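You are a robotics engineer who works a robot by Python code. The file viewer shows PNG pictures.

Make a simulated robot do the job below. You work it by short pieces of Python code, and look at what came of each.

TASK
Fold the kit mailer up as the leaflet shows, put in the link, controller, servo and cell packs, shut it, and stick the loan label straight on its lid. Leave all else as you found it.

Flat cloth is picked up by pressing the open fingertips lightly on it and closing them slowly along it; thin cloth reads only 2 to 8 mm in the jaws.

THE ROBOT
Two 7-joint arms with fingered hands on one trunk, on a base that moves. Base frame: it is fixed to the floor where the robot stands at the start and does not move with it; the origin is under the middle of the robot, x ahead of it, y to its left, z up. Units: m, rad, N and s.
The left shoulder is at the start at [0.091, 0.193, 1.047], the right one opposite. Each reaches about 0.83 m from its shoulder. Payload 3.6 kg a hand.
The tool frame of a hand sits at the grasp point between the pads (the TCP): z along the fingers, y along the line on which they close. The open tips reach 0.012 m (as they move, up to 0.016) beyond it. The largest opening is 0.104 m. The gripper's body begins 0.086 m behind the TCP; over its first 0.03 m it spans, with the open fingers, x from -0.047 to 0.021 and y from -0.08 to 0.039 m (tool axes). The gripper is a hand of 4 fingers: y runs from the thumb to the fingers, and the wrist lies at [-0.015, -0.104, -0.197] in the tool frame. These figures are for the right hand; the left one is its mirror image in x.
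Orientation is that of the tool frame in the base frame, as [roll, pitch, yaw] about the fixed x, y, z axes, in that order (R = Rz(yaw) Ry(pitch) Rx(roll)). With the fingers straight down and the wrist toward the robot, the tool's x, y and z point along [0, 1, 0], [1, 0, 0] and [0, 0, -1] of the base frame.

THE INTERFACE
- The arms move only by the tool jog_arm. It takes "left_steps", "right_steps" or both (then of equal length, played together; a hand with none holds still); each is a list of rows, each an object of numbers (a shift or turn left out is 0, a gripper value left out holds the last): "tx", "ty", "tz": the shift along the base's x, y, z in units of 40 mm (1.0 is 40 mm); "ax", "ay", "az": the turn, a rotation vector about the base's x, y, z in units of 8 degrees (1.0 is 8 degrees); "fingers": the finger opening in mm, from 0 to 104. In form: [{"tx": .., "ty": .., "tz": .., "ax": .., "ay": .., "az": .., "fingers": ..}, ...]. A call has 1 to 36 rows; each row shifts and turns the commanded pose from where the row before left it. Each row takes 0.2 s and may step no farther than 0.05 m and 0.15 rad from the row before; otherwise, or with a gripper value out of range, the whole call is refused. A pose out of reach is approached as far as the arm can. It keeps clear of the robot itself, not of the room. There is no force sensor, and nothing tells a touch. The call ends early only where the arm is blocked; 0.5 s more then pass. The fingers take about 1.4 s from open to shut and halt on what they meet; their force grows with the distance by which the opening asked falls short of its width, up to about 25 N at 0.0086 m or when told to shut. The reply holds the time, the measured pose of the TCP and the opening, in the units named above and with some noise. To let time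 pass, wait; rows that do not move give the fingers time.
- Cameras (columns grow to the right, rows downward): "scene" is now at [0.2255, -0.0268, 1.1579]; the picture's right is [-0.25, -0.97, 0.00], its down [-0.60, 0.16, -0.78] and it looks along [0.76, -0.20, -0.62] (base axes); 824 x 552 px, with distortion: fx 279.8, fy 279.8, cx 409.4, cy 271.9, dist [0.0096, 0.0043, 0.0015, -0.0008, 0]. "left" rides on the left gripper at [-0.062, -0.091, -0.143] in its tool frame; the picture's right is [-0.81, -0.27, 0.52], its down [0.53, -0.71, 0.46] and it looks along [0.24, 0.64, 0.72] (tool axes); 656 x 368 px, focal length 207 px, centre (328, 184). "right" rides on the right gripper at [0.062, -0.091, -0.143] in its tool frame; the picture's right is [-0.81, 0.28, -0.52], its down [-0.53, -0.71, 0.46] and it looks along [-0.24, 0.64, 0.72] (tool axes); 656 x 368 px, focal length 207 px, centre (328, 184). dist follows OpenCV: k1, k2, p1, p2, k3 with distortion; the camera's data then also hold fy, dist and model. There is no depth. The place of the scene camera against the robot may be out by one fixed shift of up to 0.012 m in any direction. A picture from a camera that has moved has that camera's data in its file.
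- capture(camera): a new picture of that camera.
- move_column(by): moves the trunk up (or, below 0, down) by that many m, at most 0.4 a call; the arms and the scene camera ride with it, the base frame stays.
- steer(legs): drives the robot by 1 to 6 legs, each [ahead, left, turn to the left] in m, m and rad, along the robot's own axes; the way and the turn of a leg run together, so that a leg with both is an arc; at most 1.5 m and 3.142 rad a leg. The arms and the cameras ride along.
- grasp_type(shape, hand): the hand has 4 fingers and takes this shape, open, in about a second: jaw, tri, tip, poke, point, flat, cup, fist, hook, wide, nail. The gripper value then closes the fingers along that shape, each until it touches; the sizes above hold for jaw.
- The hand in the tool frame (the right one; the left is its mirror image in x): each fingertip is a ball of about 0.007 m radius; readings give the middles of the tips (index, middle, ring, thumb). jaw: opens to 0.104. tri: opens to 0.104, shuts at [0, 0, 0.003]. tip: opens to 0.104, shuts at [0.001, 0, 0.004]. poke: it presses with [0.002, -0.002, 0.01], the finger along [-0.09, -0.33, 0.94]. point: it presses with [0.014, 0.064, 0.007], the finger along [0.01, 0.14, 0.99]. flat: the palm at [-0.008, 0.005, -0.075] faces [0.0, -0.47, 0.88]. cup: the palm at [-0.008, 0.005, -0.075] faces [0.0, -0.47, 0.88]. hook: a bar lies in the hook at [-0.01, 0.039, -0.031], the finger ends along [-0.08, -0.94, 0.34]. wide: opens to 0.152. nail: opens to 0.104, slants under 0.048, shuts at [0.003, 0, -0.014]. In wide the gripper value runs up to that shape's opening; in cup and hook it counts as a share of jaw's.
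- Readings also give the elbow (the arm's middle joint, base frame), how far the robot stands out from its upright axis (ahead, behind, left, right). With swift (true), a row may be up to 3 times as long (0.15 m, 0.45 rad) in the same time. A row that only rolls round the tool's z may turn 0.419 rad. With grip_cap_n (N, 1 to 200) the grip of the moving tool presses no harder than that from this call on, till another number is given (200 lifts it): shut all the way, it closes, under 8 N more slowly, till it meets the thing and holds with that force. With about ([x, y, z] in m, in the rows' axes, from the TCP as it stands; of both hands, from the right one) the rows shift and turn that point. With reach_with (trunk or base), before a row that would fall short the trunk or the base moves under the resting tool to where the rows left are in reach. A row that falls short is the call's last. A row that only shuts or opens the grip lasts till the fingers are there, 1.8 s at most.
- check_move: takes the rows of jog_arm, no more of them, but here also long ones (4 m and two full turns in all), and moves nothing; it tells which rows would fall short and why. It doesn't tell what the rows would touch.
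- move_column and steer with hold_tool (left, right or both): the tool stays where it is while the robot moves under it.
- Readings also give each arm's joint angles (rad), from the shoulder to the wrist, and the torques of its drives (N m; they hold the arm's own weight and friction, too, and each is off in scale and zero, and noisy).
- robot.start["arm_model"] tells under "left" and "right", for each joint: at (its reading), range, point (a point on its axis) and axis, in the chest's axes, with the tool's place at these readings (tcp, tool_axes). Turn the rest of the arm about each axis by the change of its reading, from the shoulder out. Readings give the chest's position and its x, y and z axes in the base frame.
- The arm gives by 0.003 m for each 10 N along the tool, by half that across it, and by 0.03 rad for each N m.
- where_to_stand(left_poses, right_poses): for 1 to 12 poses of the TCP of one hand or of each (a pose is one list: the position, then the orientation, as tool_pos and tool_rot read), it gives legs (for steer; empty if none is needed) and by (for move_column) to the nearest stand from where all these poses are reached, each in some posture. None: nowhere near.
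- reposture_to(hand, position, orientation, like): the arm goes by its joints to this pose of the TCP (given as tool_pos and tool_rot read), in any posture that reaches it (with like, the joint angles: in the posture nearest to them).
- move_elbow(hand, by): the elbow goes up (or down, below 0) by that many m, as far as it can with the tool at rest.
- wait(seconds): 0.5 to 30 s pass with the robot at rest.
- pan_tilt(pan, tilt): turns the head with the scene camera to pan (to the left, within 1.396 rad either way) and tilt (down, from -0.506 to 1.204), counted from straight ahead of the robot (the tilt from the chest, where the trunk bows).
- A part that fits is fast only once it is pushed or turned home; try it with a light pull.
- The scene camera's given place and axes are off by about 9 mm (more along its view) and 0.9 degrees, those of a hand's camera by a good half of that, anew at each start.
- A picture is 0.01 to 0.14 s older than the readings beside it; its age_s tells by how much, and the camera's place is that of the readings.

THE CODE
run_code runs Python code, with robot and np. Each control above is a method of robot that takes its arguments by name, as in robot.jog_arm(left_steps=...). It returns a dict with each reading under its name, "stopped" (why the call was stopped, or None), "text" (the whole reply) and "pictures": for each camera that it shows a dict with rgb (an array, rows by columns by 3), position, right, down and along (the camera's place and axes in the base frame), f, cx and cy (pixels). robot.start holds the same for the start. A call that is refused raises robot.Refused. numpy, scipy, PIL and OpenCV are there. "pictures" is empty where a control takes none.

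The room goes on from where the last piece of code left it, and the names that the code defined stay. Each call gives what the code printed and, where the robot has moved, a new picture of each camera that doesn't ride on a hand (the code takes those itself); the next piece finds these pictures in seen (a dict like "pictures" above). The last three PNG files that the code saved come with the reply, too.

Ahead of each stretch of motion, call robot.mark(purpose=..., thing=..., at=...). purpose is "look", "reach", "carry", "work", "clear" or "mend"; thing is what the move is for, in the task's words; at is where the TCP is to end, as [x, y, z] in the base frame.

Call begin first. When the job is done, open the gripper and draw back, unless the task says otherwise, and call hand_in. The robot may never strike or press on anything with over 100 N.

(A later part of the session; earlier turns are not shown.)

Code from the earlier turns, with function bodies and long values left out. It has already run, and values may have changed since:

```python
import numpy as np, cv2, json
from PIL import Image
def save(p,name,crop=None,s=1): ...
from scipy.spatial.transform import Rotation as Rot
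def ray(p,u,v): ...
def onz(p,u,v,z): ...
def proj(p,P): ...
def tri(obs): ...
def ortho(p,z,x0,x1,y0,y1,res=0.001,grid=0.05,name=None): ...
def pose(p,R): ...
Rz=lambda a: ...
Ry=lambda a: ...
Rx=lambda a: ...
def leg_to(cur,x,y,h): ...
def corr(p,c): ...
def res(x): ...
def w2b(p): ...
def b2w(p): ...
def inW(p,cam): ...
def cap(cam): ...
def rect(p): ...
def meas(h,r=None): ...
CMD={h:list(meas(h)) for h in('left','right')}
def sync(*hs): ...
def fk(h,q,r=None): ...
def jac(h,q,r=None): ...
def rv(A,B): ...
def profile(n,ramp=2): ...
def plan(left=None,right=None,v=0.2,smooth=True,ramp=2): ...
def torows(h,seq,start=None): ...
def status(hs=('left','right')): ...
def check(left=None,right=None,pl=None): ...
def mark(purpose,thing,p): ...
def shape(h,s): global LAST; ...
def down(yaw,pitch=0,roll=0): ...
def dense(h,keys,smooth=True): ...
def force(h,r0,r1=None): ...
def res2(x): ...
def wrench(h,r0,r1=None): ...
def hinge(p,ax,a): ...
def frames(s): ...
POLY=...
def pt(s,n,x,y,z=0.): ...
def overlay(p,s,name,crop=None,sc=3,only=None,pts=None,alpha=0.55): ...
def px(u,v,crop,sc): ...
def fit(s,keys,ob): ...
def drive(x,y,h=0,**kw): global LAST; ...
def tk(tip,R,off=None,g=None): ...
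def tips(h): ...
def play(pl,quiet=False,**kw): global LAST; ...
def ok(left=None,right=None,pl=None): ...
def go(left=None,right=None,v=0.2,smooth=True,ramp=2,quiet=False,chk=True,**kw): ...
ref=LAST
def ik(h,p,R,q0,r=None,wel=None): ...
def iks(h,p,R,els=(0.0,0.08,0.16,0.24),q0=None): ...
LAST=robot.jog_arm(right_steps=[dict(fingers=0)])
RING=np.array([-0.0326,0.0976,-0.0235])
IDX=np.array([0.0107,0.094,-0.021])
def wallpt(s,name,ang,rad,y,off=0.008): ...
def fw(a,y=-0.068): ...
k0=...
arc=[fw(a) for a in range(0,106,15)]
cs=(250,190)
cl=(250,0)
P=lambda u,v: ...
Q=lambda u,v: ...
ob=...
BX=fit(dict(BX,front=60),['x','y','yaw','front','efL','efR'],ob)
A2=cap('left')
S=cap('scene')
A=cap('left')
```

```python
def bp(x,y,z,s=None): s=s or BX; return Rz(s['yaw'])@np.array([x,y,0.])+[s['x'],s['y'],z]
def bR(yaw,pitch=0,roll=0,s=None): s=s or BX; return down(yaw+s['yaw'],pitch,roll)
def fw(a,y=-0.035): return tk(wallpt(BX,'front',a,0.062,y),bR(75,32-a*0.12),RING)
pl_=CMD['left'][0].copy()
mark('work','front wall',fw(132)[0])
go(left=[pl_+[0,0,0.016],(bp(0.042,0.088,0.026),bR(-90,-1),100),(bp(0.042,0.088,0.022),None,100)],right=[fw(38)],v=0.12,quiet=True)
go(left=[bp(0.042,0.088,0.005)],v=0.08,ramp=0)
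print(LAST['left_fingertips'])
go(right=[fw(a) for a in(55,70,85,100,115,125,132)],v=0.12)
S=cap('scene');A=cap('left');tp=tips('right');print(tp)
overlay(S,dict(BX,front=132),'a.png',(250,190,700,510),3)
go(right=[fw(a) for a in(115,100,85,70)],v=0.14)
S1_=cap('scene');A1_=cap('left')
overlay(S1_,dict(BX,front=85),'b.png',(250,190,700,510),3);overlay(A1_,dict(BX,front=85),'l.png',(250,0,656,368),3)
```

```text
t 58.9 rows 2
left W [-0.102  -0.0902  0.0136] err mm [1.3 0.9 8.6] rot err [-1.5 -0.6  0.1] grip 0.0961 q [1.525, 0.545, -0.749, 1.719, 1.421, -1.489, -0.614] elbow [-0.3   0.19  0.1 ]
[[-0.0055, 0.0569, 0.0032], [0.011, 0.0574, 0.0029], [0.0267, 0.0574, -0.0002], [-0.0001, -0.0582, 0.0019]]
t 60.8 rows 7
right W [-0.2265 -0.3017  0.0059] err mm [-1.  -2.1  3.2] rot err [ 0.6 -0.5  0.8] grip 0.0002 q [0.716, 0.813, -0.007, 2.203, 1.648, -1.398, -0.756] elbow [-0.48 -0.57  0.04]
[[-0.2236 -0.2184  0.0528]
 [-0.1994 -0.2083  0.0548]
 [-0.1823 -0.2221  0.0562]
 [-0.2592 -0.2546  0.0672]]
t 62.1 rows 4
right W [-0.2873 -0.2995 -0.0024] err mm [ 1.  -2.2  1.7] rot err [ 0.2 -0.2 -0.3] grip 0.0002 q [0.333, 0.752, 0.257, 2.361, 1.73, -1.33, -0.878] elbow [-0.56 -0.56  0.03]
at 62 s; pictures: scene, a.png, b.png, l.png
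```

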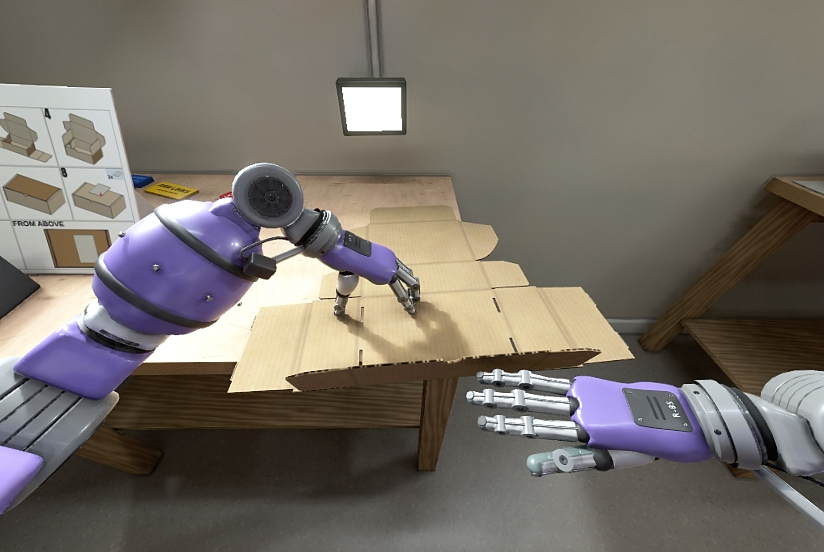

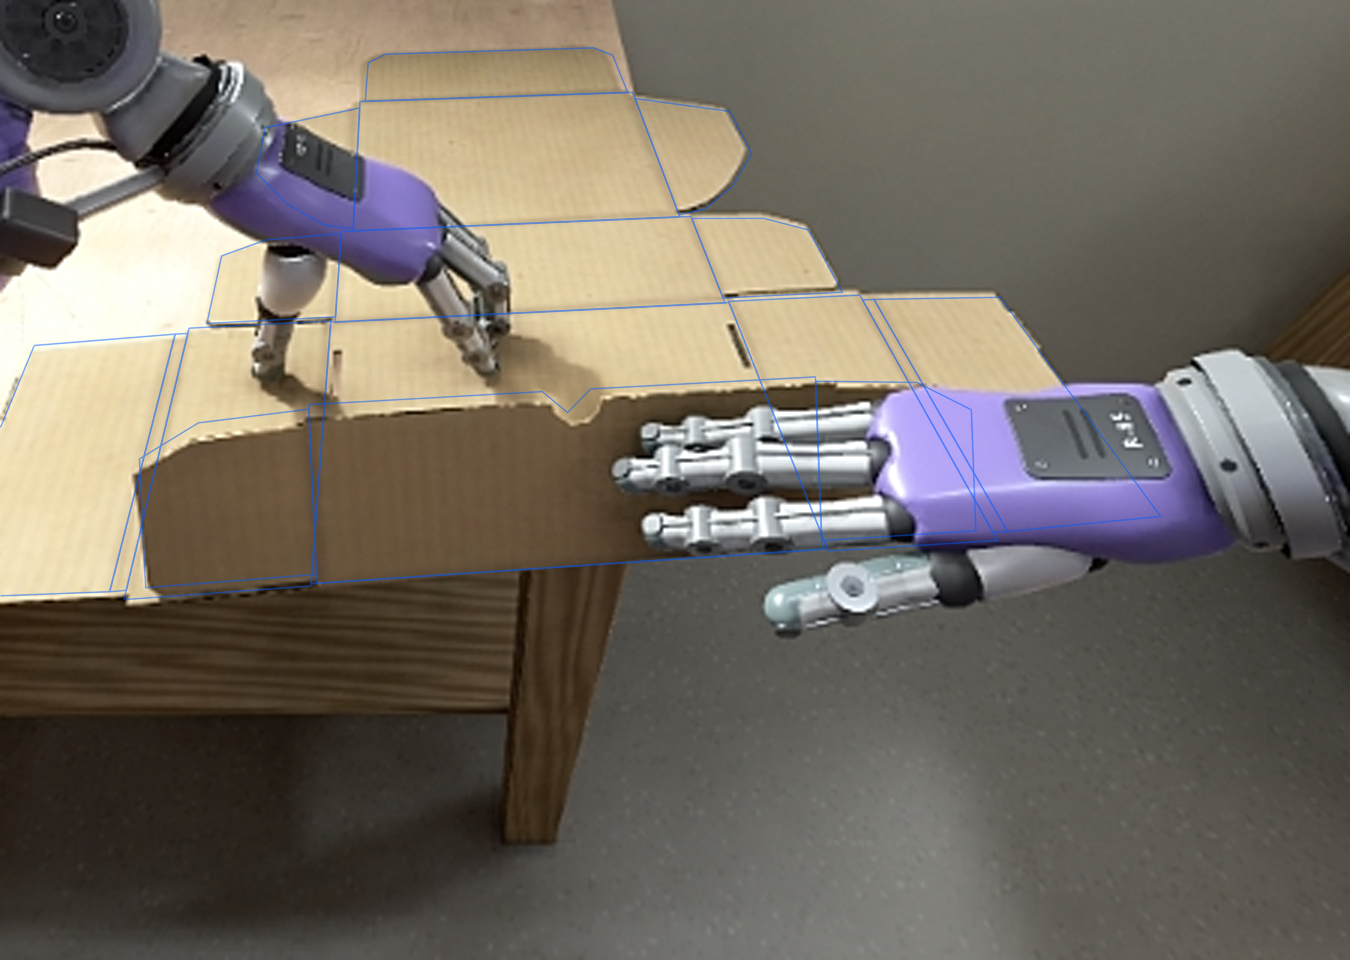

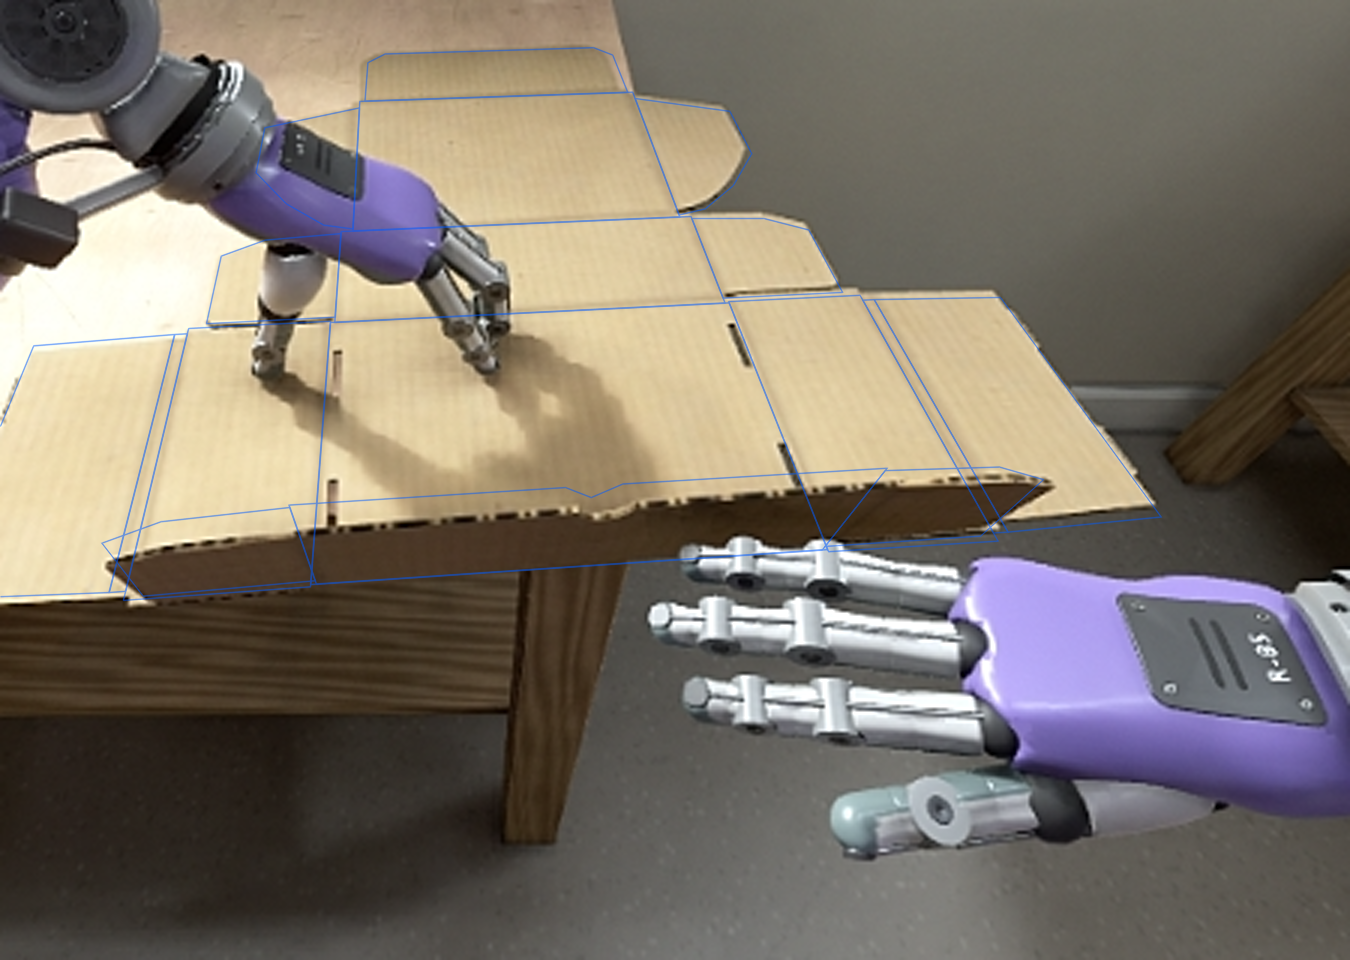

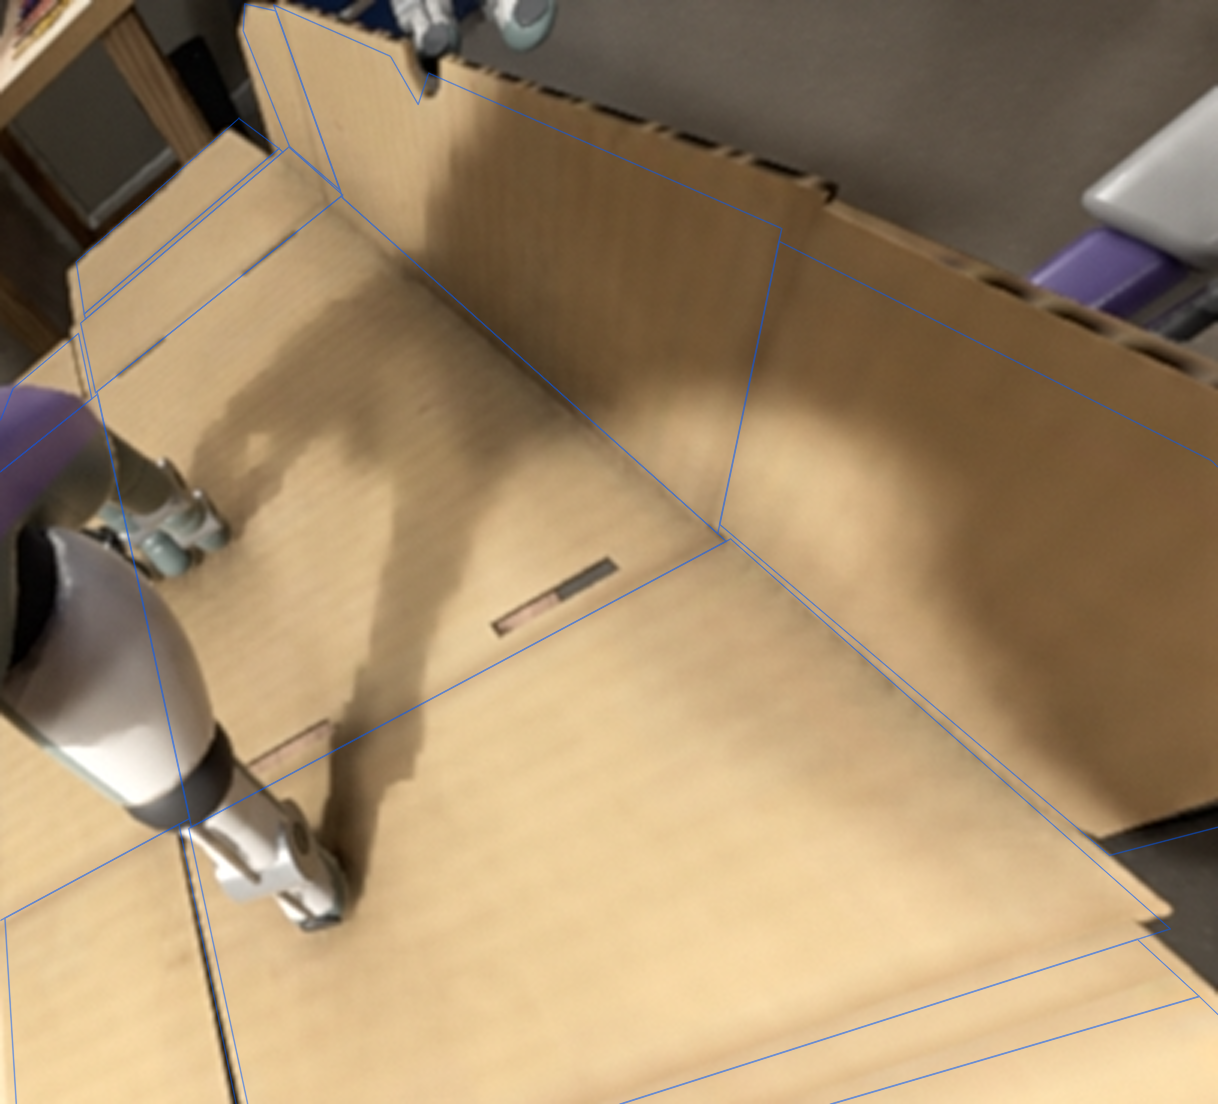

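```python
ob=[(S1_,'base',0.071,-0.280,P(996,291)),(S1_,'base',-0.071,-0.280,P(1156,505)),(S1_,'base',0.079,-0.1145,P(728,296)),(S1_,'base',0.157,-0.107,P(680,212)),(S1_,'base',-0.078,0.197,P(127,603)),(S1_,'base',0.079,0.1875,P(208,325)),
(S1_,'efR',-0.137,-0.1875,P(1053,484)),(S1_,'efL',-0.137,0.1875,P(108,565)),(S1_,'front',-0.156,0.1145,P(292,530)),(A1_,'front',-0.156,0.1145,Q(832,190)),(A1_,'front',-0.146,0,Q(430,96)),(A1_,'base',0.079,0.117,Q(180,832)),(A1_,'base',-0.078,0.197,Q(1172,912))]
BX=fit(dict(BX,front=80),['x','y','yaw','front'],ob)
_=fit(BX,['front'],[(S,'efL',-0.137,0.1875,P(133,475)),(S,'front',-0.156,0.1145,P(306,420)),(S,'front',-0.146,0,P(578,424))])
_=fit(BX,['front'],ob[6:9]);_=fit(BX,['front'],ob[9:11])
print('ring in wall frame',(np.linalg.inv(frames(BX)['front'])@np.r_[tips('right')[2],1]).round(4))
```

```text
fit {'x': -0.1374, 'y': -0.1825, 'yaw': 5.1007, 'front': 79.2699} res [-0.4, -0.0, 0.2, 0.5, -2.2, 0.3, -1.6, -0.0, -0.3, 0.1, -1.3, 0.9, -1.2, 0.2, -1.9, -1.0, 0.0, -1.2, -0.4, -0.2, 1.4, -1.7, 2.4, -0.5, -1.4, -0.3]
fit {'front': 118.1863} res [-1.0, 0.2, -0.4, -0.1, -0.7, -0.5]
fit {'front': 78.553} res [-0.9, 0.8, -2.0, -0.3, 0.0, -0.3]
fit {'front': 79.4189} res [-0.8, 0.0, 1.2, -1.6]
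ring in wall frame [-0.1406 -0.0364 -0.0165  1.    ]
at 62 s; pictures: none, as the robot has not moved
```

```python
mark('work','front wall',fw(144)[0])
go(right=[fw(a) for a in(85,100,115,130,138,144)],v=0.12)
S=cap('scene');A=cap('left');print(tips('right'))
overlay(S,dict(BX,front=129),'a.png',(250,190,700,510),3);overlay(A,dict(BX,front=129),'l.png',(250,0,656,368),3)
```

```text
t 63.8 rows 6
right W [-0.2137 -0.3035 -0.0016] err mm [-0.6 -1.8  2. ] rot err [ 0.7 -0.4  0.4] grip 0.0002 q [0.771, 0.813, -0.066, 2.15, 1.628, -1.405, -0.773] elbow [-0.46 -0.57  0.04]
[[-0.2112 -0.2191  0.0433]
 [-0.187  -0.2088  0.045 ]
 [-0.17   -0.2214  0.0497]
 [-0.2464 -0.2552  0.0587]]
at 64 s; pictures: scene, a.png, l.png
```

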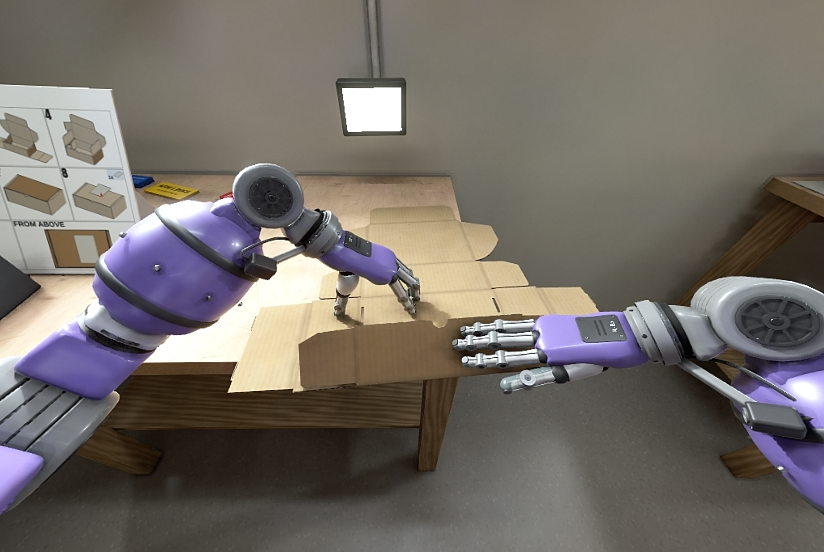

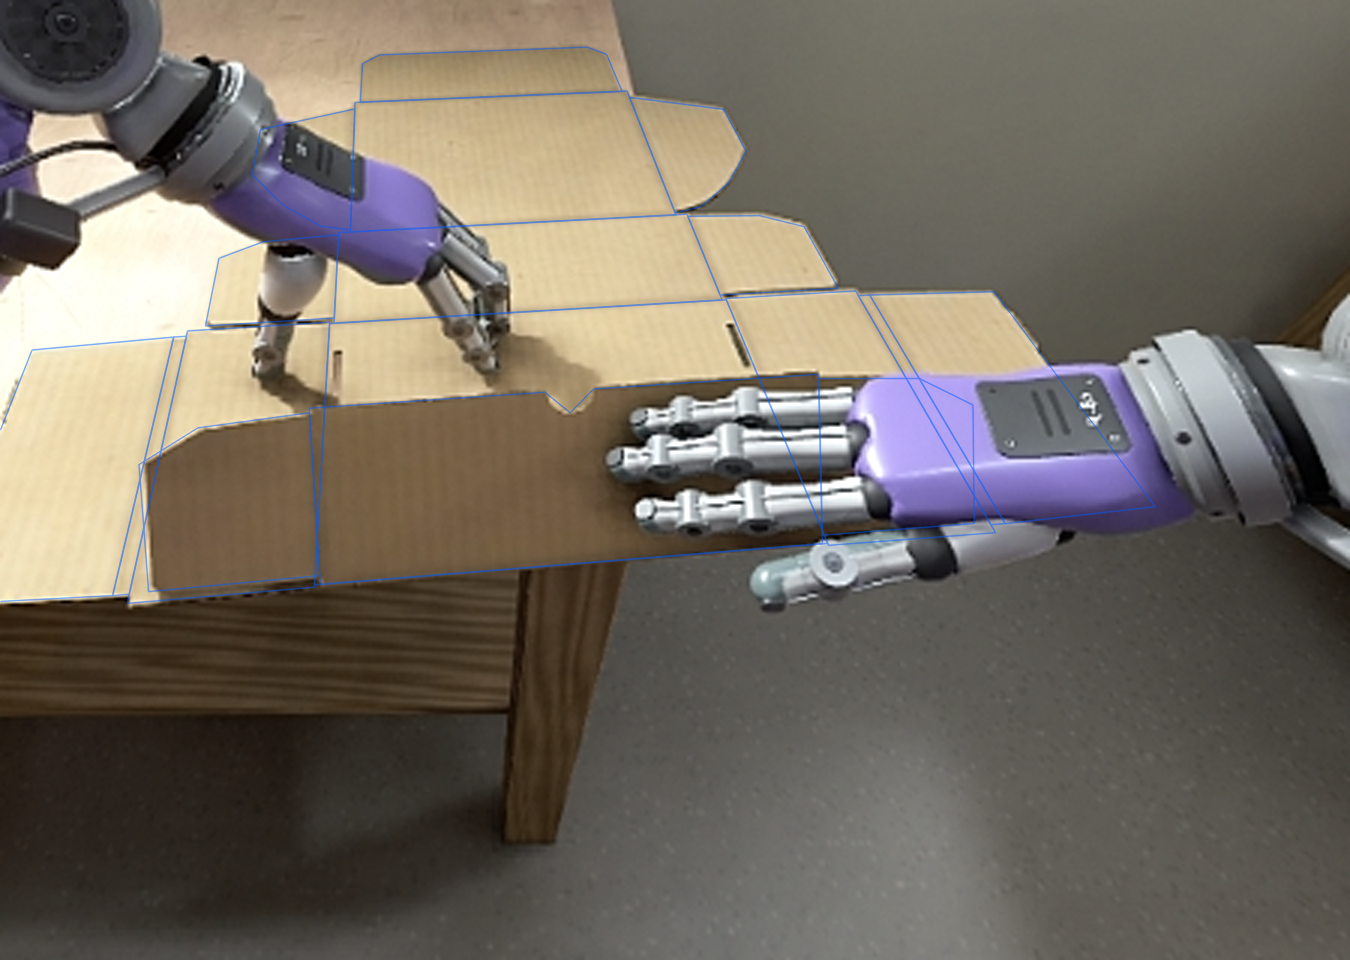

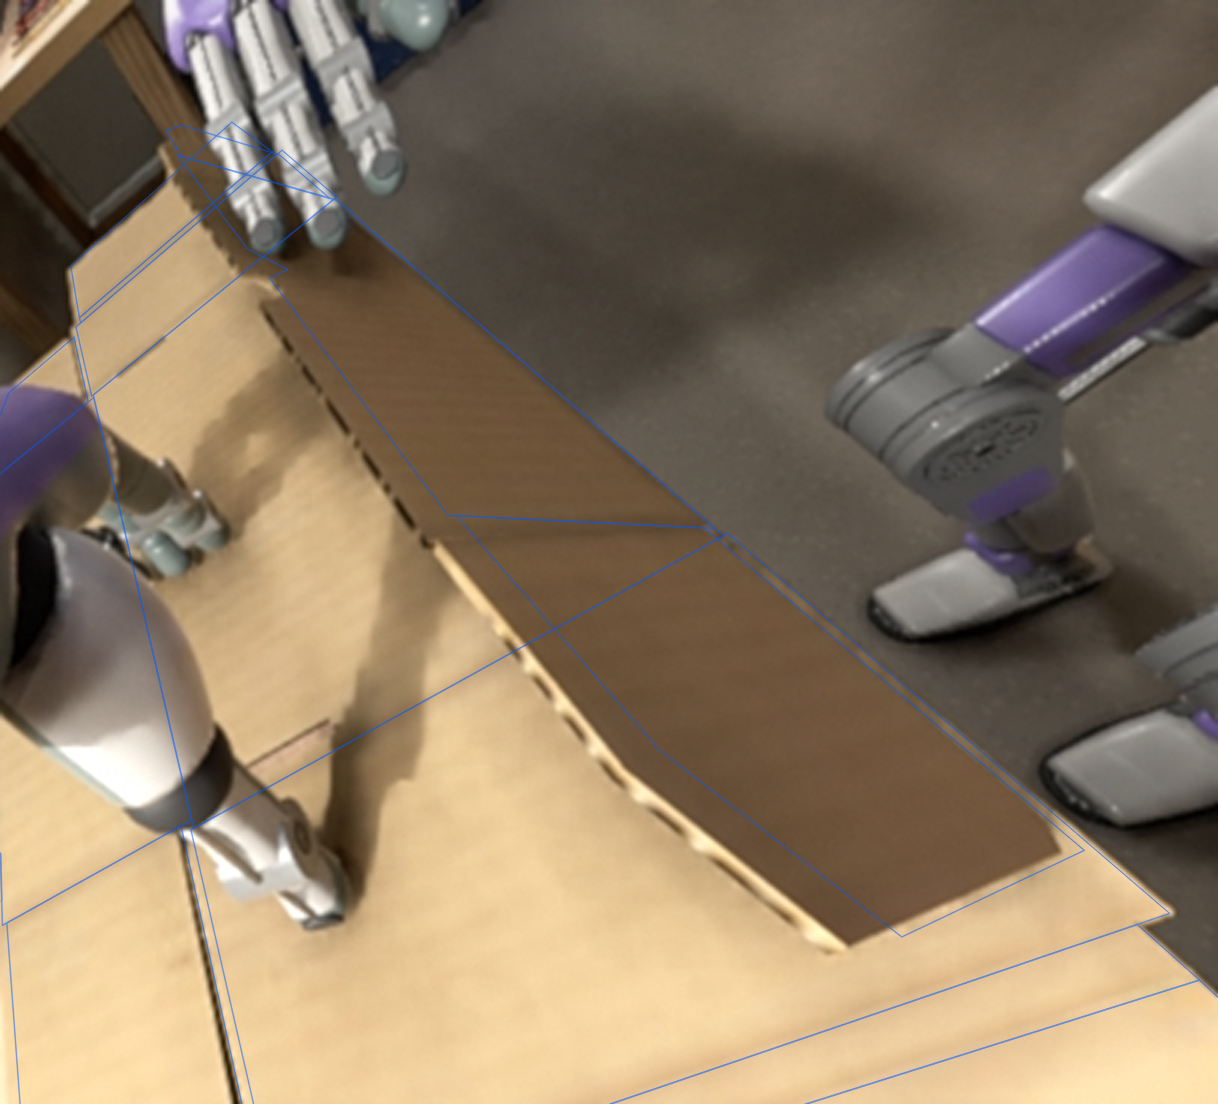

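```python
def handmodel(h,tp,thick=1):
    m=np.array([1,1,1.]) if h=='right' else np.array([-1,1,1.]);tp=np.array(tp)*m;o=[]
    K=np.array([[0.008,0.024,-0.066],[-0.012,0.030,-0.066],[-0.032,0.024,-0.068]])
    for k,t in zip(K,tp[:3]):
        d=t-k;L=np.linalg.norm(d);b=np.sqrt(max(0.088**2-L**2,0))*0.42;nb=np.cross([1,0,0],d/L)*-1
        for s in np.linspace(0,1,8): o.append((*(k+d*s+nb*b*np.sin(np.pi*s)**0.8),0.0085 if s<1 else 0.0075))
    for xx in(0.003,-0.012,-0.029):
        for s in np.linspace(0,1,4): o.append((xx,0.014-0.05*s,-0.074-0.036*s,0.017))
    tb=np.array([0.006,-0.028,-0.092]);d=tp[3]-tb;L=np.linalg.norm(d);b=np.sqrt(max(0.108**2-L**2,0))*0.4;nb=np.cross([1,0,0],d/L)
    for s in np.linspace(0,1,9): o.append((*(tb+d*s+nb*b*np.sin(np.pi*s)),0.016 if s<0.45 else 0.009))
    o+=[(-0.015,-0.05,-0.125,0.033),(-0.015,-0.075,-0.158,0.03),(-0.015,-0.104,-0.197,0.05),(0.066,-0.098,-0.152,0.02),(0.04,-0.082,-0.148,0.008),(0.02,-0.068,-0.142,0.008)]
    o=np.array(o);o[:,:3]*=m;return o
def drawhand(im,p,h,crop,sc,pose_=None,tp=None):
    P_,R=pose_ or meas(h);M=handmodel(h,tp if tp is not None else LAST[h+'_fingertips'])
    for c in M:
        X=P_+R@c[:3];uv=(proj(p,X)-crop[:2]+0.5)*sc-0.5;z=(X-p['position'])@p['along']
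        if z>0.03: cv2.circle(im,tuple(int(v) for v in uv),int(c[3]*p['f']/z*sc),(255,255,0),1)
    return im
im=overlay(S,None,None,(150,130,824,480),2.2)
for h in('left','right'): drawhand(im,S,h,(150,130),2.2)
Image.fromarray(im).save('m.png')
_=fit(BX,['front'],[(A,'front',-0.156,0.1145,Q(428,543)),(A,'efL',-0.137,0.1875,Q(842,950)),(A,'front',-0.156,0.011,Q(265,305))])
mark('clear','front wall',[-0.27,-0.40,0.0])
go(right=[fw(120),fw(95,-0.06),tk(wallpt(BX,'front',72,0.062,-0.12),bR(78,24),RING)],v=0.16)
S=cap('scene');A=cap('left')
overlay(S,dict(BX,front=90),'a.png',(250,190,700,510),3);overlay(A,dict(BX,front=90),'l.png',(250,0,656,368),3)
```

```text
fit {'front': 135.2658} res [-0.6, 2.0, 2.4, 1.0, -1.3, 0.6]
t 66.3 rows 6
right W [-0.2706 -0.3857 -0.003 ] err mm [1.4 0.6 0.7] rot err [ 0.4  0.1 -0.3] grip 0.0002 q [0.353, 0.831, 0.4, 2.075, 1.953, -1.522, -1.127] elbow [-0.55 -0.58  0.05]
at 67 s; pictures: scene, m.png, a.png, l.png
```

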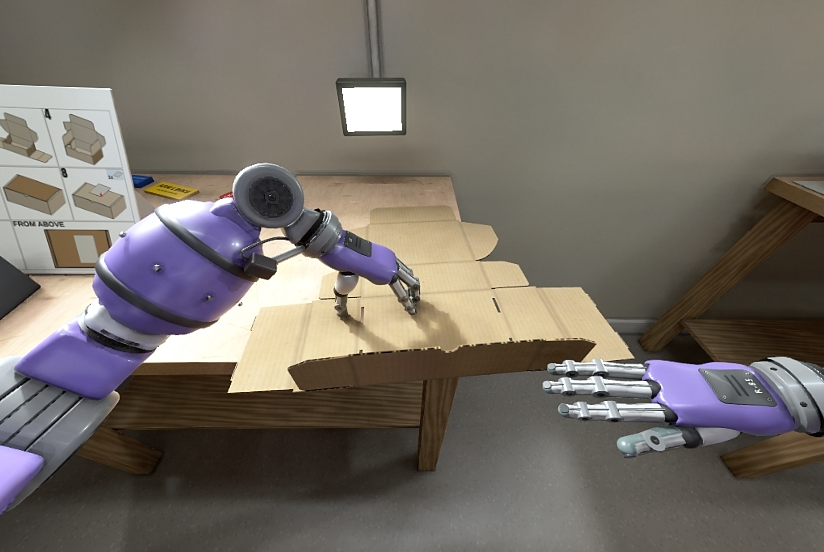

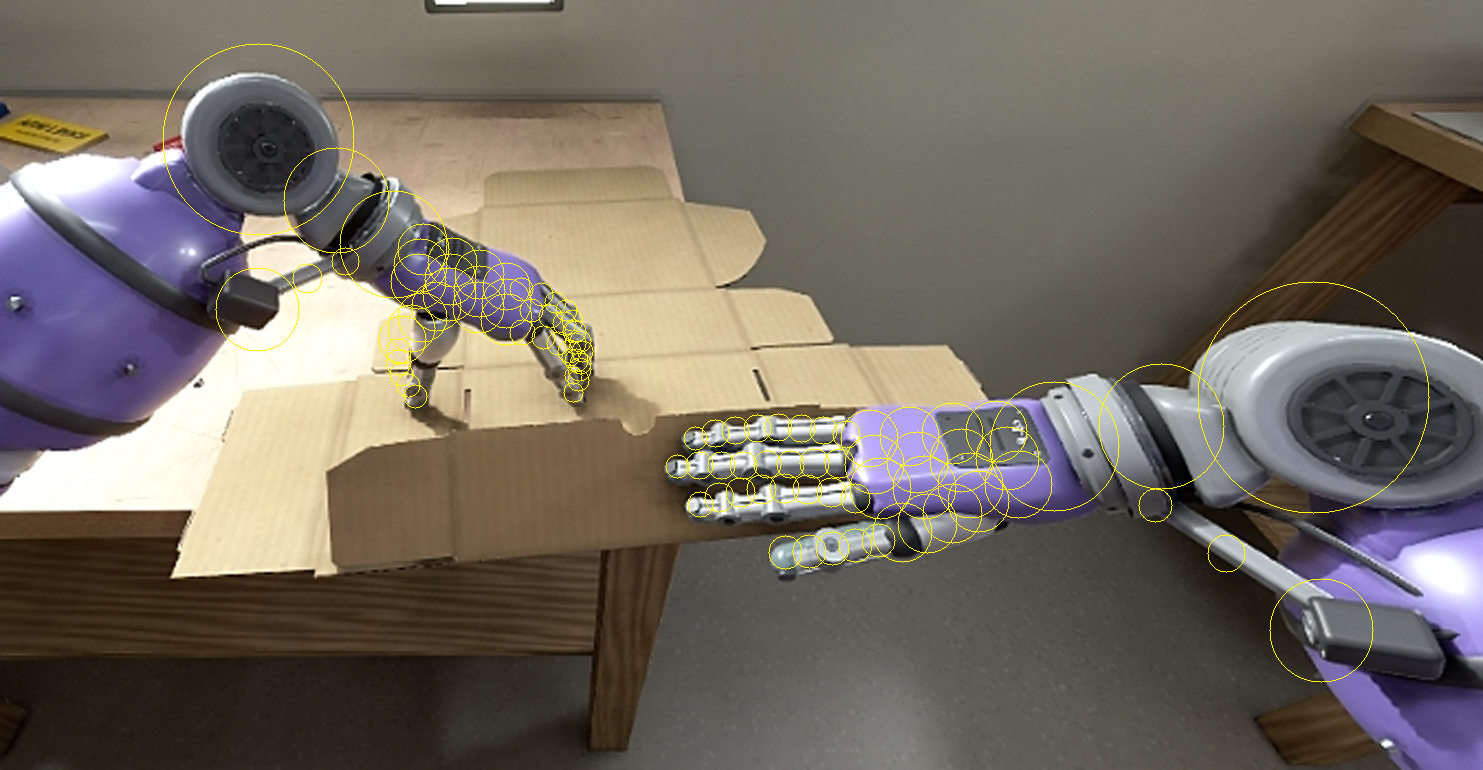

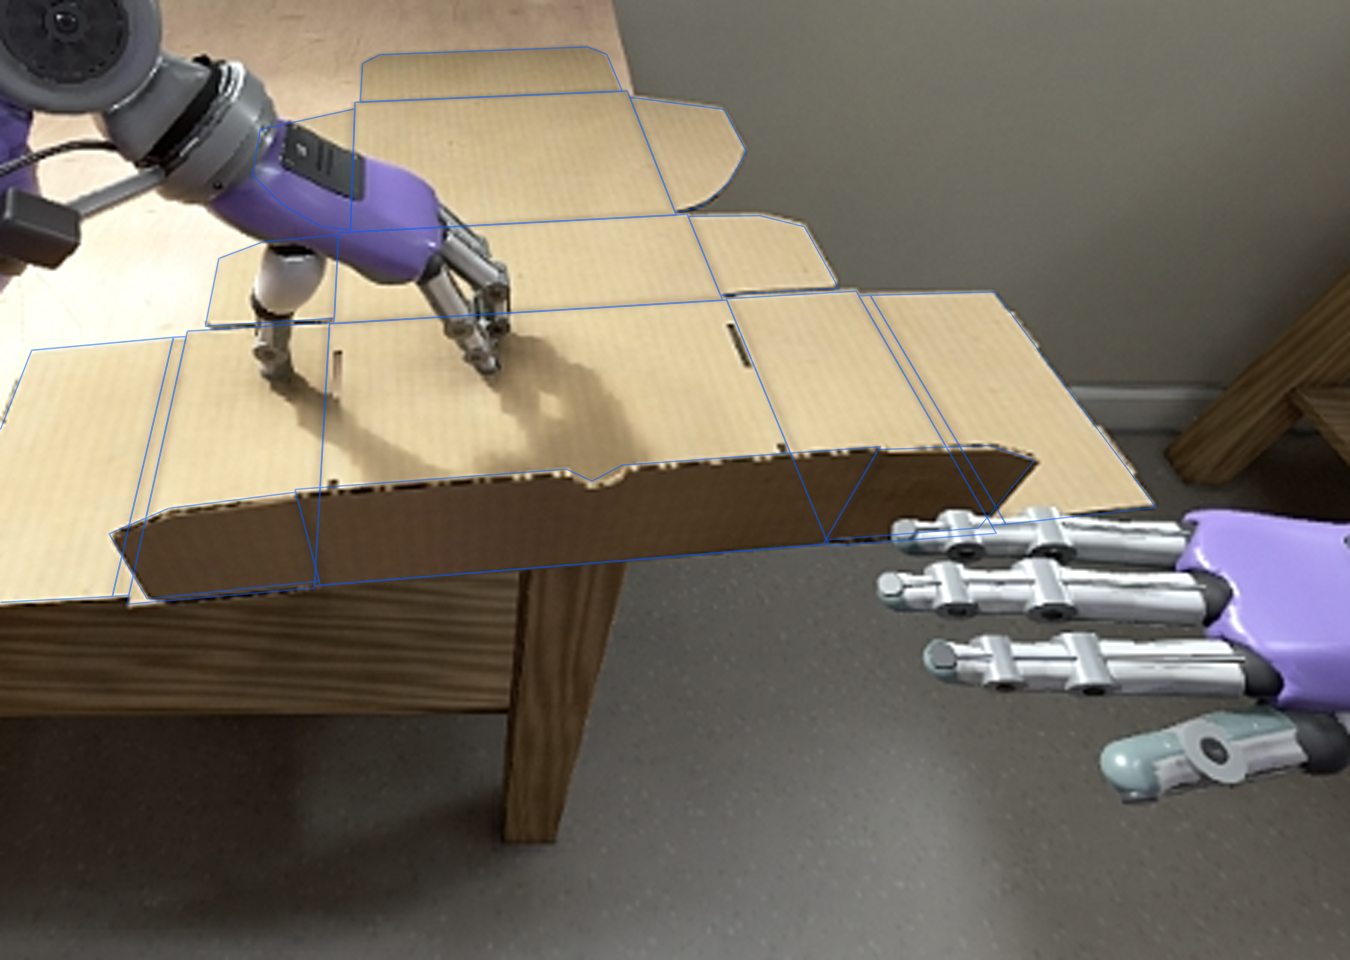

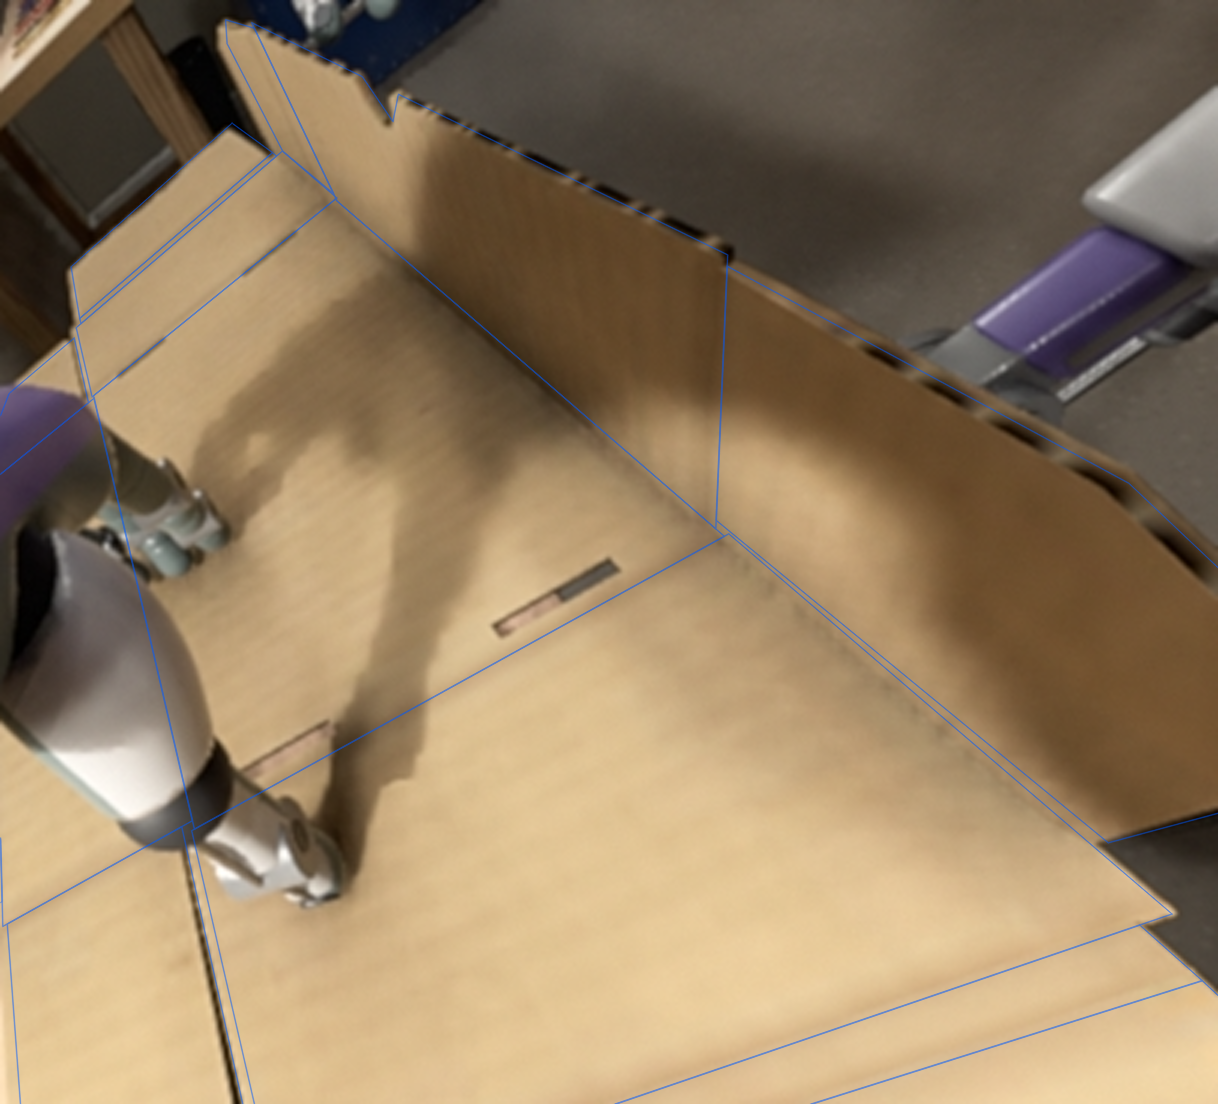

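```python
BX['front']=90
import inspect
def handmodel(h,tp):
    m=np.array([1,1,1.]) if h=='right' else np.array([-1,1,1.]);tp=np.array(tp)*m;o=[];nm=[]
    K=np.array([[0.008,0.022,-0.064],[-0.012,0.028,-0.064],[-0.032,0.022,-0.066]])
    for k,t,n_ in zip(K,tp[:3],'IMR'):
        d=t-k;L=np.linalg.norm(d);b=np.sqrt(max(0.084**2-L**2,0))*0.42;nb=np.cross([1,0,0],d/L)*-1
        for i,s in enumerate(np.linspace(0,1,8)): o.append((*(k+d*s+nb*b*np.sin(np.pi*s)**0.8),0.0085 if s<1 else 0.0075));nm.append(n_+str(7-i))
    for xx in(0.003,-0.012,-0.029):
        for s in np.linspace(0,1,4): o.append((xx,0.010-0.05*s,-0.076-0.036*s,0.016));nm.append('palm')
    tb=np.array([0.006,-0.028,-0.090]);d=tp[3]-tb;L=np.linalg.norm(d);b=np.sqrt(max(0.098**2-L**2,0))*0.35;nb=np.cross([1,0,0],d/L)
    for i,s in enumerate(np.linspace(0,1,9)): o.append((*(tb+d*s+nb*b*np.sin(np.pi*s)),0.015 if s<0.45 else 0.009));nm.append('T'+str(8-i))
    o+=[(-0.015,-0.055,-0.125,0.032),(-0.015,-0.078,-0.158,0.028),(-0.015,-0.104,-0.197,0.047),(0.066,-0.100,-0.154,0.02),(0.04,-0.082,-0.142,0.008),(0.02,-0.068,-0.135,0.008)];nm+=['flange','neck','wrist','cam','strut','strut']
    o=np.array(o);o[:,:3]*=m;handmodel.names=nm;return o
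def clear(h,key,s,tp,thr=0.006):
    M=handmodel(h,tp);X=M[:,:3]@key[1].T+key[0];F=frames(s);out=[]
    for n,pl in POLY.items():
        Lc=(np.c_[X,np.ones(len(X))]@np.linalg.inv(F[n]).T)[:,:3];c=np.array(pl,np.float32)*1000
        e=np.array([max(0,-cv2.pointPolygonTest(c,(float(a*1000),float(b*1000)),True))/1000 for a,b,_ in Lc])
        d=np.hypot(e,Lc[:,2])-M[:,3]-0.0015;i=d.argmin()
        if d[i]<thr: out.append('%s:%s %.0f'%(n,handmodel.names[i],d[i]*1000))
    dx=np.maximum(0,-0.190-X[:,0]);dy=np.maximum(0,-0.267-X[:,1]);dz=np.maximum(0,np.maximum(X[:,2],-0.03-X[:,2]))
    d=np.sqrt(dx**2+dy**2+dz**2)-M[:,3];i=d.argmin()
    if d[i]<thr: out.append('TABLE:%s %.0f'%(handmodel.names[i],d[i]*1000))
    return out
FLAT=[[0.0107,0.094,-0.021],[-0.0100,0.105,-0.019],[-0.0326,0.0965,-0.0225],[0.045,0.054,-0.046]]
def bw(a,y=-0.07,lag=12,gam=14,rad=0.056,sw=0):
    Y=Rz(BX['yaw']);rho=max(a-lag,0)
    R=Y@Ry(-rho)@down(90+sw,28+gam)
    return tk(wallpt(BX,'back',a,rad,y),R,IDX)
q=np.array(LAST['right_joint angles'])
for a,y in((-12,-0.108),(10,-0.106),(20,-0.09),(40,-0.07),(70,-0.06),(100,-0.06),(120,-0.06),(135,-0.06),(142,-0.06)):
    k=bw(a,y);q,ep,er,pts=ik('right',k[0],k[1],q)
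    print(a,clear('right',k,dict(BX,back=max(a,0)),FLAT),q.round(2),round(ep,3),round(er,3),pts[3].round(2),pts[5].round(2))
JAW=LAST['left_fingertips']
for ro in(-30,-38,30):
  for x0 in(0.0,-0.01):
    R=bR(-90,-1,ro);k=(bp(x0,0.088,0.013),R);print(ro,x0,clear('left',k,dict(BX,back=135),JAW),(R@np.array([0.015,-0.104,-0.197])).round(2))
```

```text
-12 ['back:M0 5', 'lid:M0 5', 'TABLE:M0 -7'] [ 1.66  0.36 -0.43  0.19  1.81 -1.69 -2.01] 0.03 0.168 [-0.26 -0.44  0.13] [-0.01 -0.53  0.01]
10 ['back:M0 -3', 'lid:M0 -3', 'ebR:I1 -0', 'duR:M1 -1', 'TABLE:R0 -0'] [ 1.69  0.36 -0.43  0.19  1.81 -1.71 -1.98] 0.027 0.152 [-0.25 -0.44  0.13] [ 0.   -0.53  0.03]
20 ['back:M0 -2', 'lid:M0 -2', 'ebR:T0 -2', 'duR:M2 2', 'TABLE:I1 4'] [ 1.71  0.33 -0.41  0.19  1.81 -1.7  -2.08] 0.022 0.122 [-0.25 -0.43  0.14] [ 0.01 -0.51  0.03]
40 ['back:M0 -2', 'lid:M0 -2', 'ebR:T0 -2'] [ 1.74  0.3  -0.35  0.19  1.8  -1.69 -2.37] 0.011 0.06 [-0.24 -0.42  0.15] [ 0.02 -0.5   0.05]
70 ['back:M0 -2', 'lid:M0 -2', 'ebR:T0 1'] [ 1.55  0.36 -0.23  0.64  1.87 -1.64 -2.6 ] 0.0 0.0 [-0.27 -0.44  0.1 ] [ 0.01 -0.5   0.07]
100 ['back:M0 -2', 'lid:M0 -2', 'ebR:T0 1'] [ 1.33  0.39 -0.08  1.05  1.92 -1.59 -2.9 ] 0.0 0.0 [-0.32 -0.46  0.05] [-0.03 -0.5   0.08]
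120 ['back:M0 -2', 'lid:M0 -2', 'ebR:T0 1'] [ 1.24  0.11  0.4   1.32  1.57 -1.85 -3.  ] 0.008 0.066 [-0.32 -0.39  0.02] [-0.07 -0.5   0.09]
135 ['back:M0 -2', 'lid:M0 -2', 'ebR:T0 1'] [ 1.18  0.04  0.49  1.53  1.57 -1.91 -3.  ] 0.024 0.196 [-0.34 -0.37  0.  ] [-0.11 -0.5   0.11]
142 ['back:M0 -2', 'lid:M0 -2', 'ebR:T0 1'] [ 1.16  0.    0.54  1.61  1.57 -1.97 -3.  ] 0.033 0.26 [-0.34 -0.35 -0.  ] [-0.12 -0.5   0.11]
-30 0.0 ['base:M0 -7', 'back:M4 -7', 'lid:I5 -10', 'ebL:T4 -6', 'duL:T5 -7', 'soL:T0 1', 'TABLE:R0 -8'] [0.1  0.11 0.16]
-30 -0.01 ['base:M0 -7', 'back:M5 -8', 'lid:I6 -9', 'ebL:T5 -2', 'duL:T5 -15', 'soL:T0 1', 'TABLE:R0 -8'] [0.1  0.11 0.16]
-38 0.0 ['base:M0 -8', 'back:R4 -8', 'lid:I5 -6', 'ebL:T4 -10', 'duL:T5 -1', 'soL:T0 1', 'TABLE:R0 -8'] [0.12 0.11 0.15]
-38 -0.01 ['base:M0 -8', 'back:M5 -8', 'lid:I6 -7', 'ebL:T5 -9', 'duL:T5 -10', 'soL:T0 1', 'TABLE:R0 -8'] [0.12 0.11 0.15]
30 0.0 ['base:I0 -4', 'back:R2 3', 'lid:palm -16', 'duL:flange -32', 'soL:T0 -0', 'TABLE:I0 -1'] [-0.09  0.09  0.18]
30 -0.01 ['base:I0 -4', 'front:T8 2', 'lid:palm -15', 'efL:T8 3', 'duL:flange -28', 'soL:T0 -0', 'TABLE:I0 -1'] [-0.09  0.09  0.18]
at 67 s; pictures: none, as the robot has not moved
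```

```python
fdir=np.array([0,0.88,0.475]);fdir/=np.linalg.norm(fdir)
def flatR(psi,inc,rho,s=None):
    R=bR(psi,28-inc,0,s);return R@Rot.from_rotvec(fdir*np.radians(rho)).as_matrix()
THU=np.array(FLAT[3])
print((flatR(90,0,30)@(THU-IDX)).round(3),(flatR(90,0,0)@(THU-IDX)).round(3))
def touch(h,key,s,tp,names,nrm,gap=0.):
    M=handmodel(h,tp);F=frames(s);p=key[0]-nrm*0.05;best=None
    for it in range(12):
        X=M[:,:3]@key[1].T+p;dm=(9,'')
        for n in names:
            Lc=(np.c_[X,np.ones(len(X))]@np.linalg.inv(F[n]).T)[:,:3];c=np.array(POLY[n],np.float32)*1000
            e=np.array([max(0,-cv2.pointPolygonTest(c,(float(a*1000),float(b*1000)),True))/1000 for a,b,_ in Lc])
            d=np.hypot(e,Lc[:,2])-M[:,3]-0.0015;i=d.argmin()
            if d[i]<dm[0]: dm=(d[i],'%s:%s at %.3f,%.3f'%(n,handmodel.names[i],Lc[i,0],Lc[i,1]))
        p=p+nrm*(dm[0]-gap)
    return (p,key[1],None),dm[1]
TB=[(0,0.020,-0.168,80,-12,5),(12,0.022,-0.165,80,-10,18),(24,0.034,-0.135,80,-6,30),(36,0.052,-0.100,80,-2,28),(55,0.062,-0.085,80,0,20),(80,0.064,-0.075,82,5,15),(105,0.064,-0.07,84,10,15),(125,0.064,-0.07,86,18,15),(136,0.064,-0.07,88,22,15),(146,0.064,-0.07,88,24,15)]
def bw(a,sg=1,gap=0.):
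    _,rad,y,psi,inc,rho=[np.interp(a,[t[0] for t in TB],[t[i] for t in TB]) for i in range(6)]
    s=dict(BX,back=a);k=tk(wallpt(BX,'back',a,rad,y),flatR(psi,inc,sg*rho),THU)
    return touch('right',k,s,FLAT,['back','lid','ebR','duR'],frames(s)['back'][:3,2],gap)
SG=1 if (flatR(90,0,30)@(THU-IDX))[2]<0 else -1;print(SG)
q=np.array(LAST['right_joint angles'])
for t in TB:
    a=t[0];k,w=bw(a,SG);q,ep,er,pts=ik('right',k[0],k[1],q)
    print(a,w,clear('right',k,dict(BX,back=a),FLAT),q.round(2),round(ep,3),round(er,3),pts[5].round(2))
for ro,pi,y0,g in((38,-1,0.088,0),(45,-1,0.088,0),(40,-1,0.12,0)):
  for x0 in(0.0,-0.01):
    R=Rz(BX['yaw'])@Ry(-ro)@down(-90,pi);k=(bp(x0,y0,0.013),R);print(ro,x0,clear('left',k,dict(BX,back=135),JAW),clear('left',k,dict(BX,back=135,lid=-15),JAW),(R@np.array([0.015,-0.104,-0.197])).round(2),ik('left',k[0],R,np.array(LAST['left_joint angles']))[0].round(2))
```

```text
[-0.024 -0.049  0.02 ] [-0.03  -0.05   0.003]
-1
0 duR:M0 at 0.161,-0.123 ['back:M0 4', 'ebR:M0 3', 'duR:M0 -0'] [ 1.64  0.39 -0.2   0.19  1.67 -1.63 -2.04] 0.015 0.084 [-0.02 -0.55  0.01]
12 duR:R0 at 0.184,-0.135 ['back:M0 5', 'ebR:M2 4', 'duR:R0 0'] [ 1.67  0.39 -0.19  0.19  1.66 -1.6  -2.21] 0.006 0.035 [-0.01 -0.56  0.03]
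24 ebR:palm at 0.141,-0.195 ['ebR:palm 0', 'duR:R4 5', 'TABLE:I0 4'] [ 1.52  0.39 -0.16  0.6   1.66 -1.48 -2.15] 0.0 0.0 [-0.   -0.53  0.05]
36 ebR:T6 at 0.147,-0.174 ['ebR:T6 0', 'duR:palm 1', 'siR:cam -1'] [ 1.52  0.36 -0.21  0.77  1.6  -1.43 -1.95] 0.0 0.0 [ 0.01 -0.49  0.09]
55 ebR:T5 at 0.153,-0.146 ['back:T0 1', 'ebR:T5 0', 'duR:palm 5'] [ 1.53  0.37 -0.26  0.88  1.57 -1.47 -1.7 ] 0.0 0.0 [ 0.01 -0.47  0.12]
80 back:T0 at 0.141,-0.075 ['back:T0 -0'] [ 1.51  0.4  -0.3   1.05  1.53 -1.53 -1.5 ] 0.0 0.0 [-0.   -0.45  0.15]
105 back:T0 at 0.141,-0.070 ['back:T0 -0'] [ 1.46  0.45 -0.33  1.24  1.51 -1.57 -1.39] 0.0 0.0 [-0.02 -0.44  0.17]
125 back:T0 at 0.141,-0.070 ['back:T0 -0'] [ 1.46  0.49 -0.38  1.37  1.45 -1.62 -1.31] 0.0 0.0 [-0.04 -0.43  0.19]
136 back:T0 at 0.141,-0.070 ['back:T0 0'] [ 1.46  0.5  -0.42  1.41  1.42 -1.65 -1.3 ] 0.0 0.0 [-0.04 -0.41  0.2 ]
146 back:T0 at 0.141,-0.070 ['back:T0 -0'] [ 1.44  0.52 -0.43  1.46  1.41 -1.65 -1.28] 0.0 0.0 [-0.05 -0.41  0.2 ]
38 0.0 ['base:I0 -4', 'front:palm -1', 'back:R2 6', 'lid:palm -12', 'efL:T8 0', 'duL:flange -18', 'soL:T0 -1', 'TABLE:I0 -1'] ['base:I0 -4', 'front:palm -1', 'back:R2 6', 'lid:palm 5', 'efL:T8 0', 'soL:T0 -1', 'TABLE:I0 -1'] [-0.12  0.09  0.17] [ 1.19  0.7  -0.75  2.38  0.71 -1.27 -0.52]
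38 -0.01 ['base:I0 -4', 'front:T8 -10', 'lid:palm -5', 'efL:T8 -9', 'duL:flange -11', 'soL:T0 -1', 'TABLE:I0 -1'] ['base:I0 -4', 'front:T8 -10', 'efL:T8 -9', 'soL:T0 -1', 'TABLE:I0 -1'] [-0.12  0.09  0.17] [ 1.18  0.7  -0.75  2.41  0.69 -1.28 -0.5 ]
45 0.0 ['base:I0 -4', 'front:palm -13', 'lid:palm -1', 'efL:palm -10', 'duL:flange -3', 'soL:T0 -1', 'TABLE:I0 -1'] ['base:I0 -4', 'front:palm -13', 'efL:palm -10', 'soL:T0 -1', 'TABLE:I0 -1'] [-0.14  0.09  0.15] [ 1.11  0.7  -0.75  2.43  0.55 -1.22 -0.55]
45 -0.01 ['base:I0 -4', 'front:T8 -15', 'efL:T8 -15', 'duL:flange 5', 'soL:T0 -1', 'TABLE:I0 -1'] ['base:I0 -4', 'front:T8 -15', 'efL:T8 -15', 'soL:T0 -1', 'TABLE:I0 -1'] [-0.14  0.09  0.15] [ 1.09  0.7  -0.76  2.46  0.53 -1.23 -0.54]
40 0.0 ['base:I0 -4', 'front:palm 3', 'lid:palm -7', 'efL:palm -2', 'duL:flange -13', 'soL:T0 -1', 'TABLE:I0 -1'] ['base:I0 -4', 'front:palm 3', 'efL:palm -2', 'soL:T0 -1', 'TABLE:I0 -1'] [-0.12  0.09  0.16] [ 1.1   0.81 -0.66  2.42  0.75 -1.19 -0.58]
40 -0.01 ['base:I0 -4', 'front:palm -4', 'lid:palm 0', 'efL:T8 -11', 'duL:flange -6', 'soL:T0 -1', 'TABLE:I0 -1'] ['base:I0 -4', 'front:palm -4', 'efL:T8 -11', 'soL:T0 -1', 'TABLE:I0 -1'] [-0.12  0.09  0.16] [ 1.08  0.81 -0.66  2.45  0.73 -1.2  -0.56]
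at 67 s; pictures: none, as the robot has not moved
```

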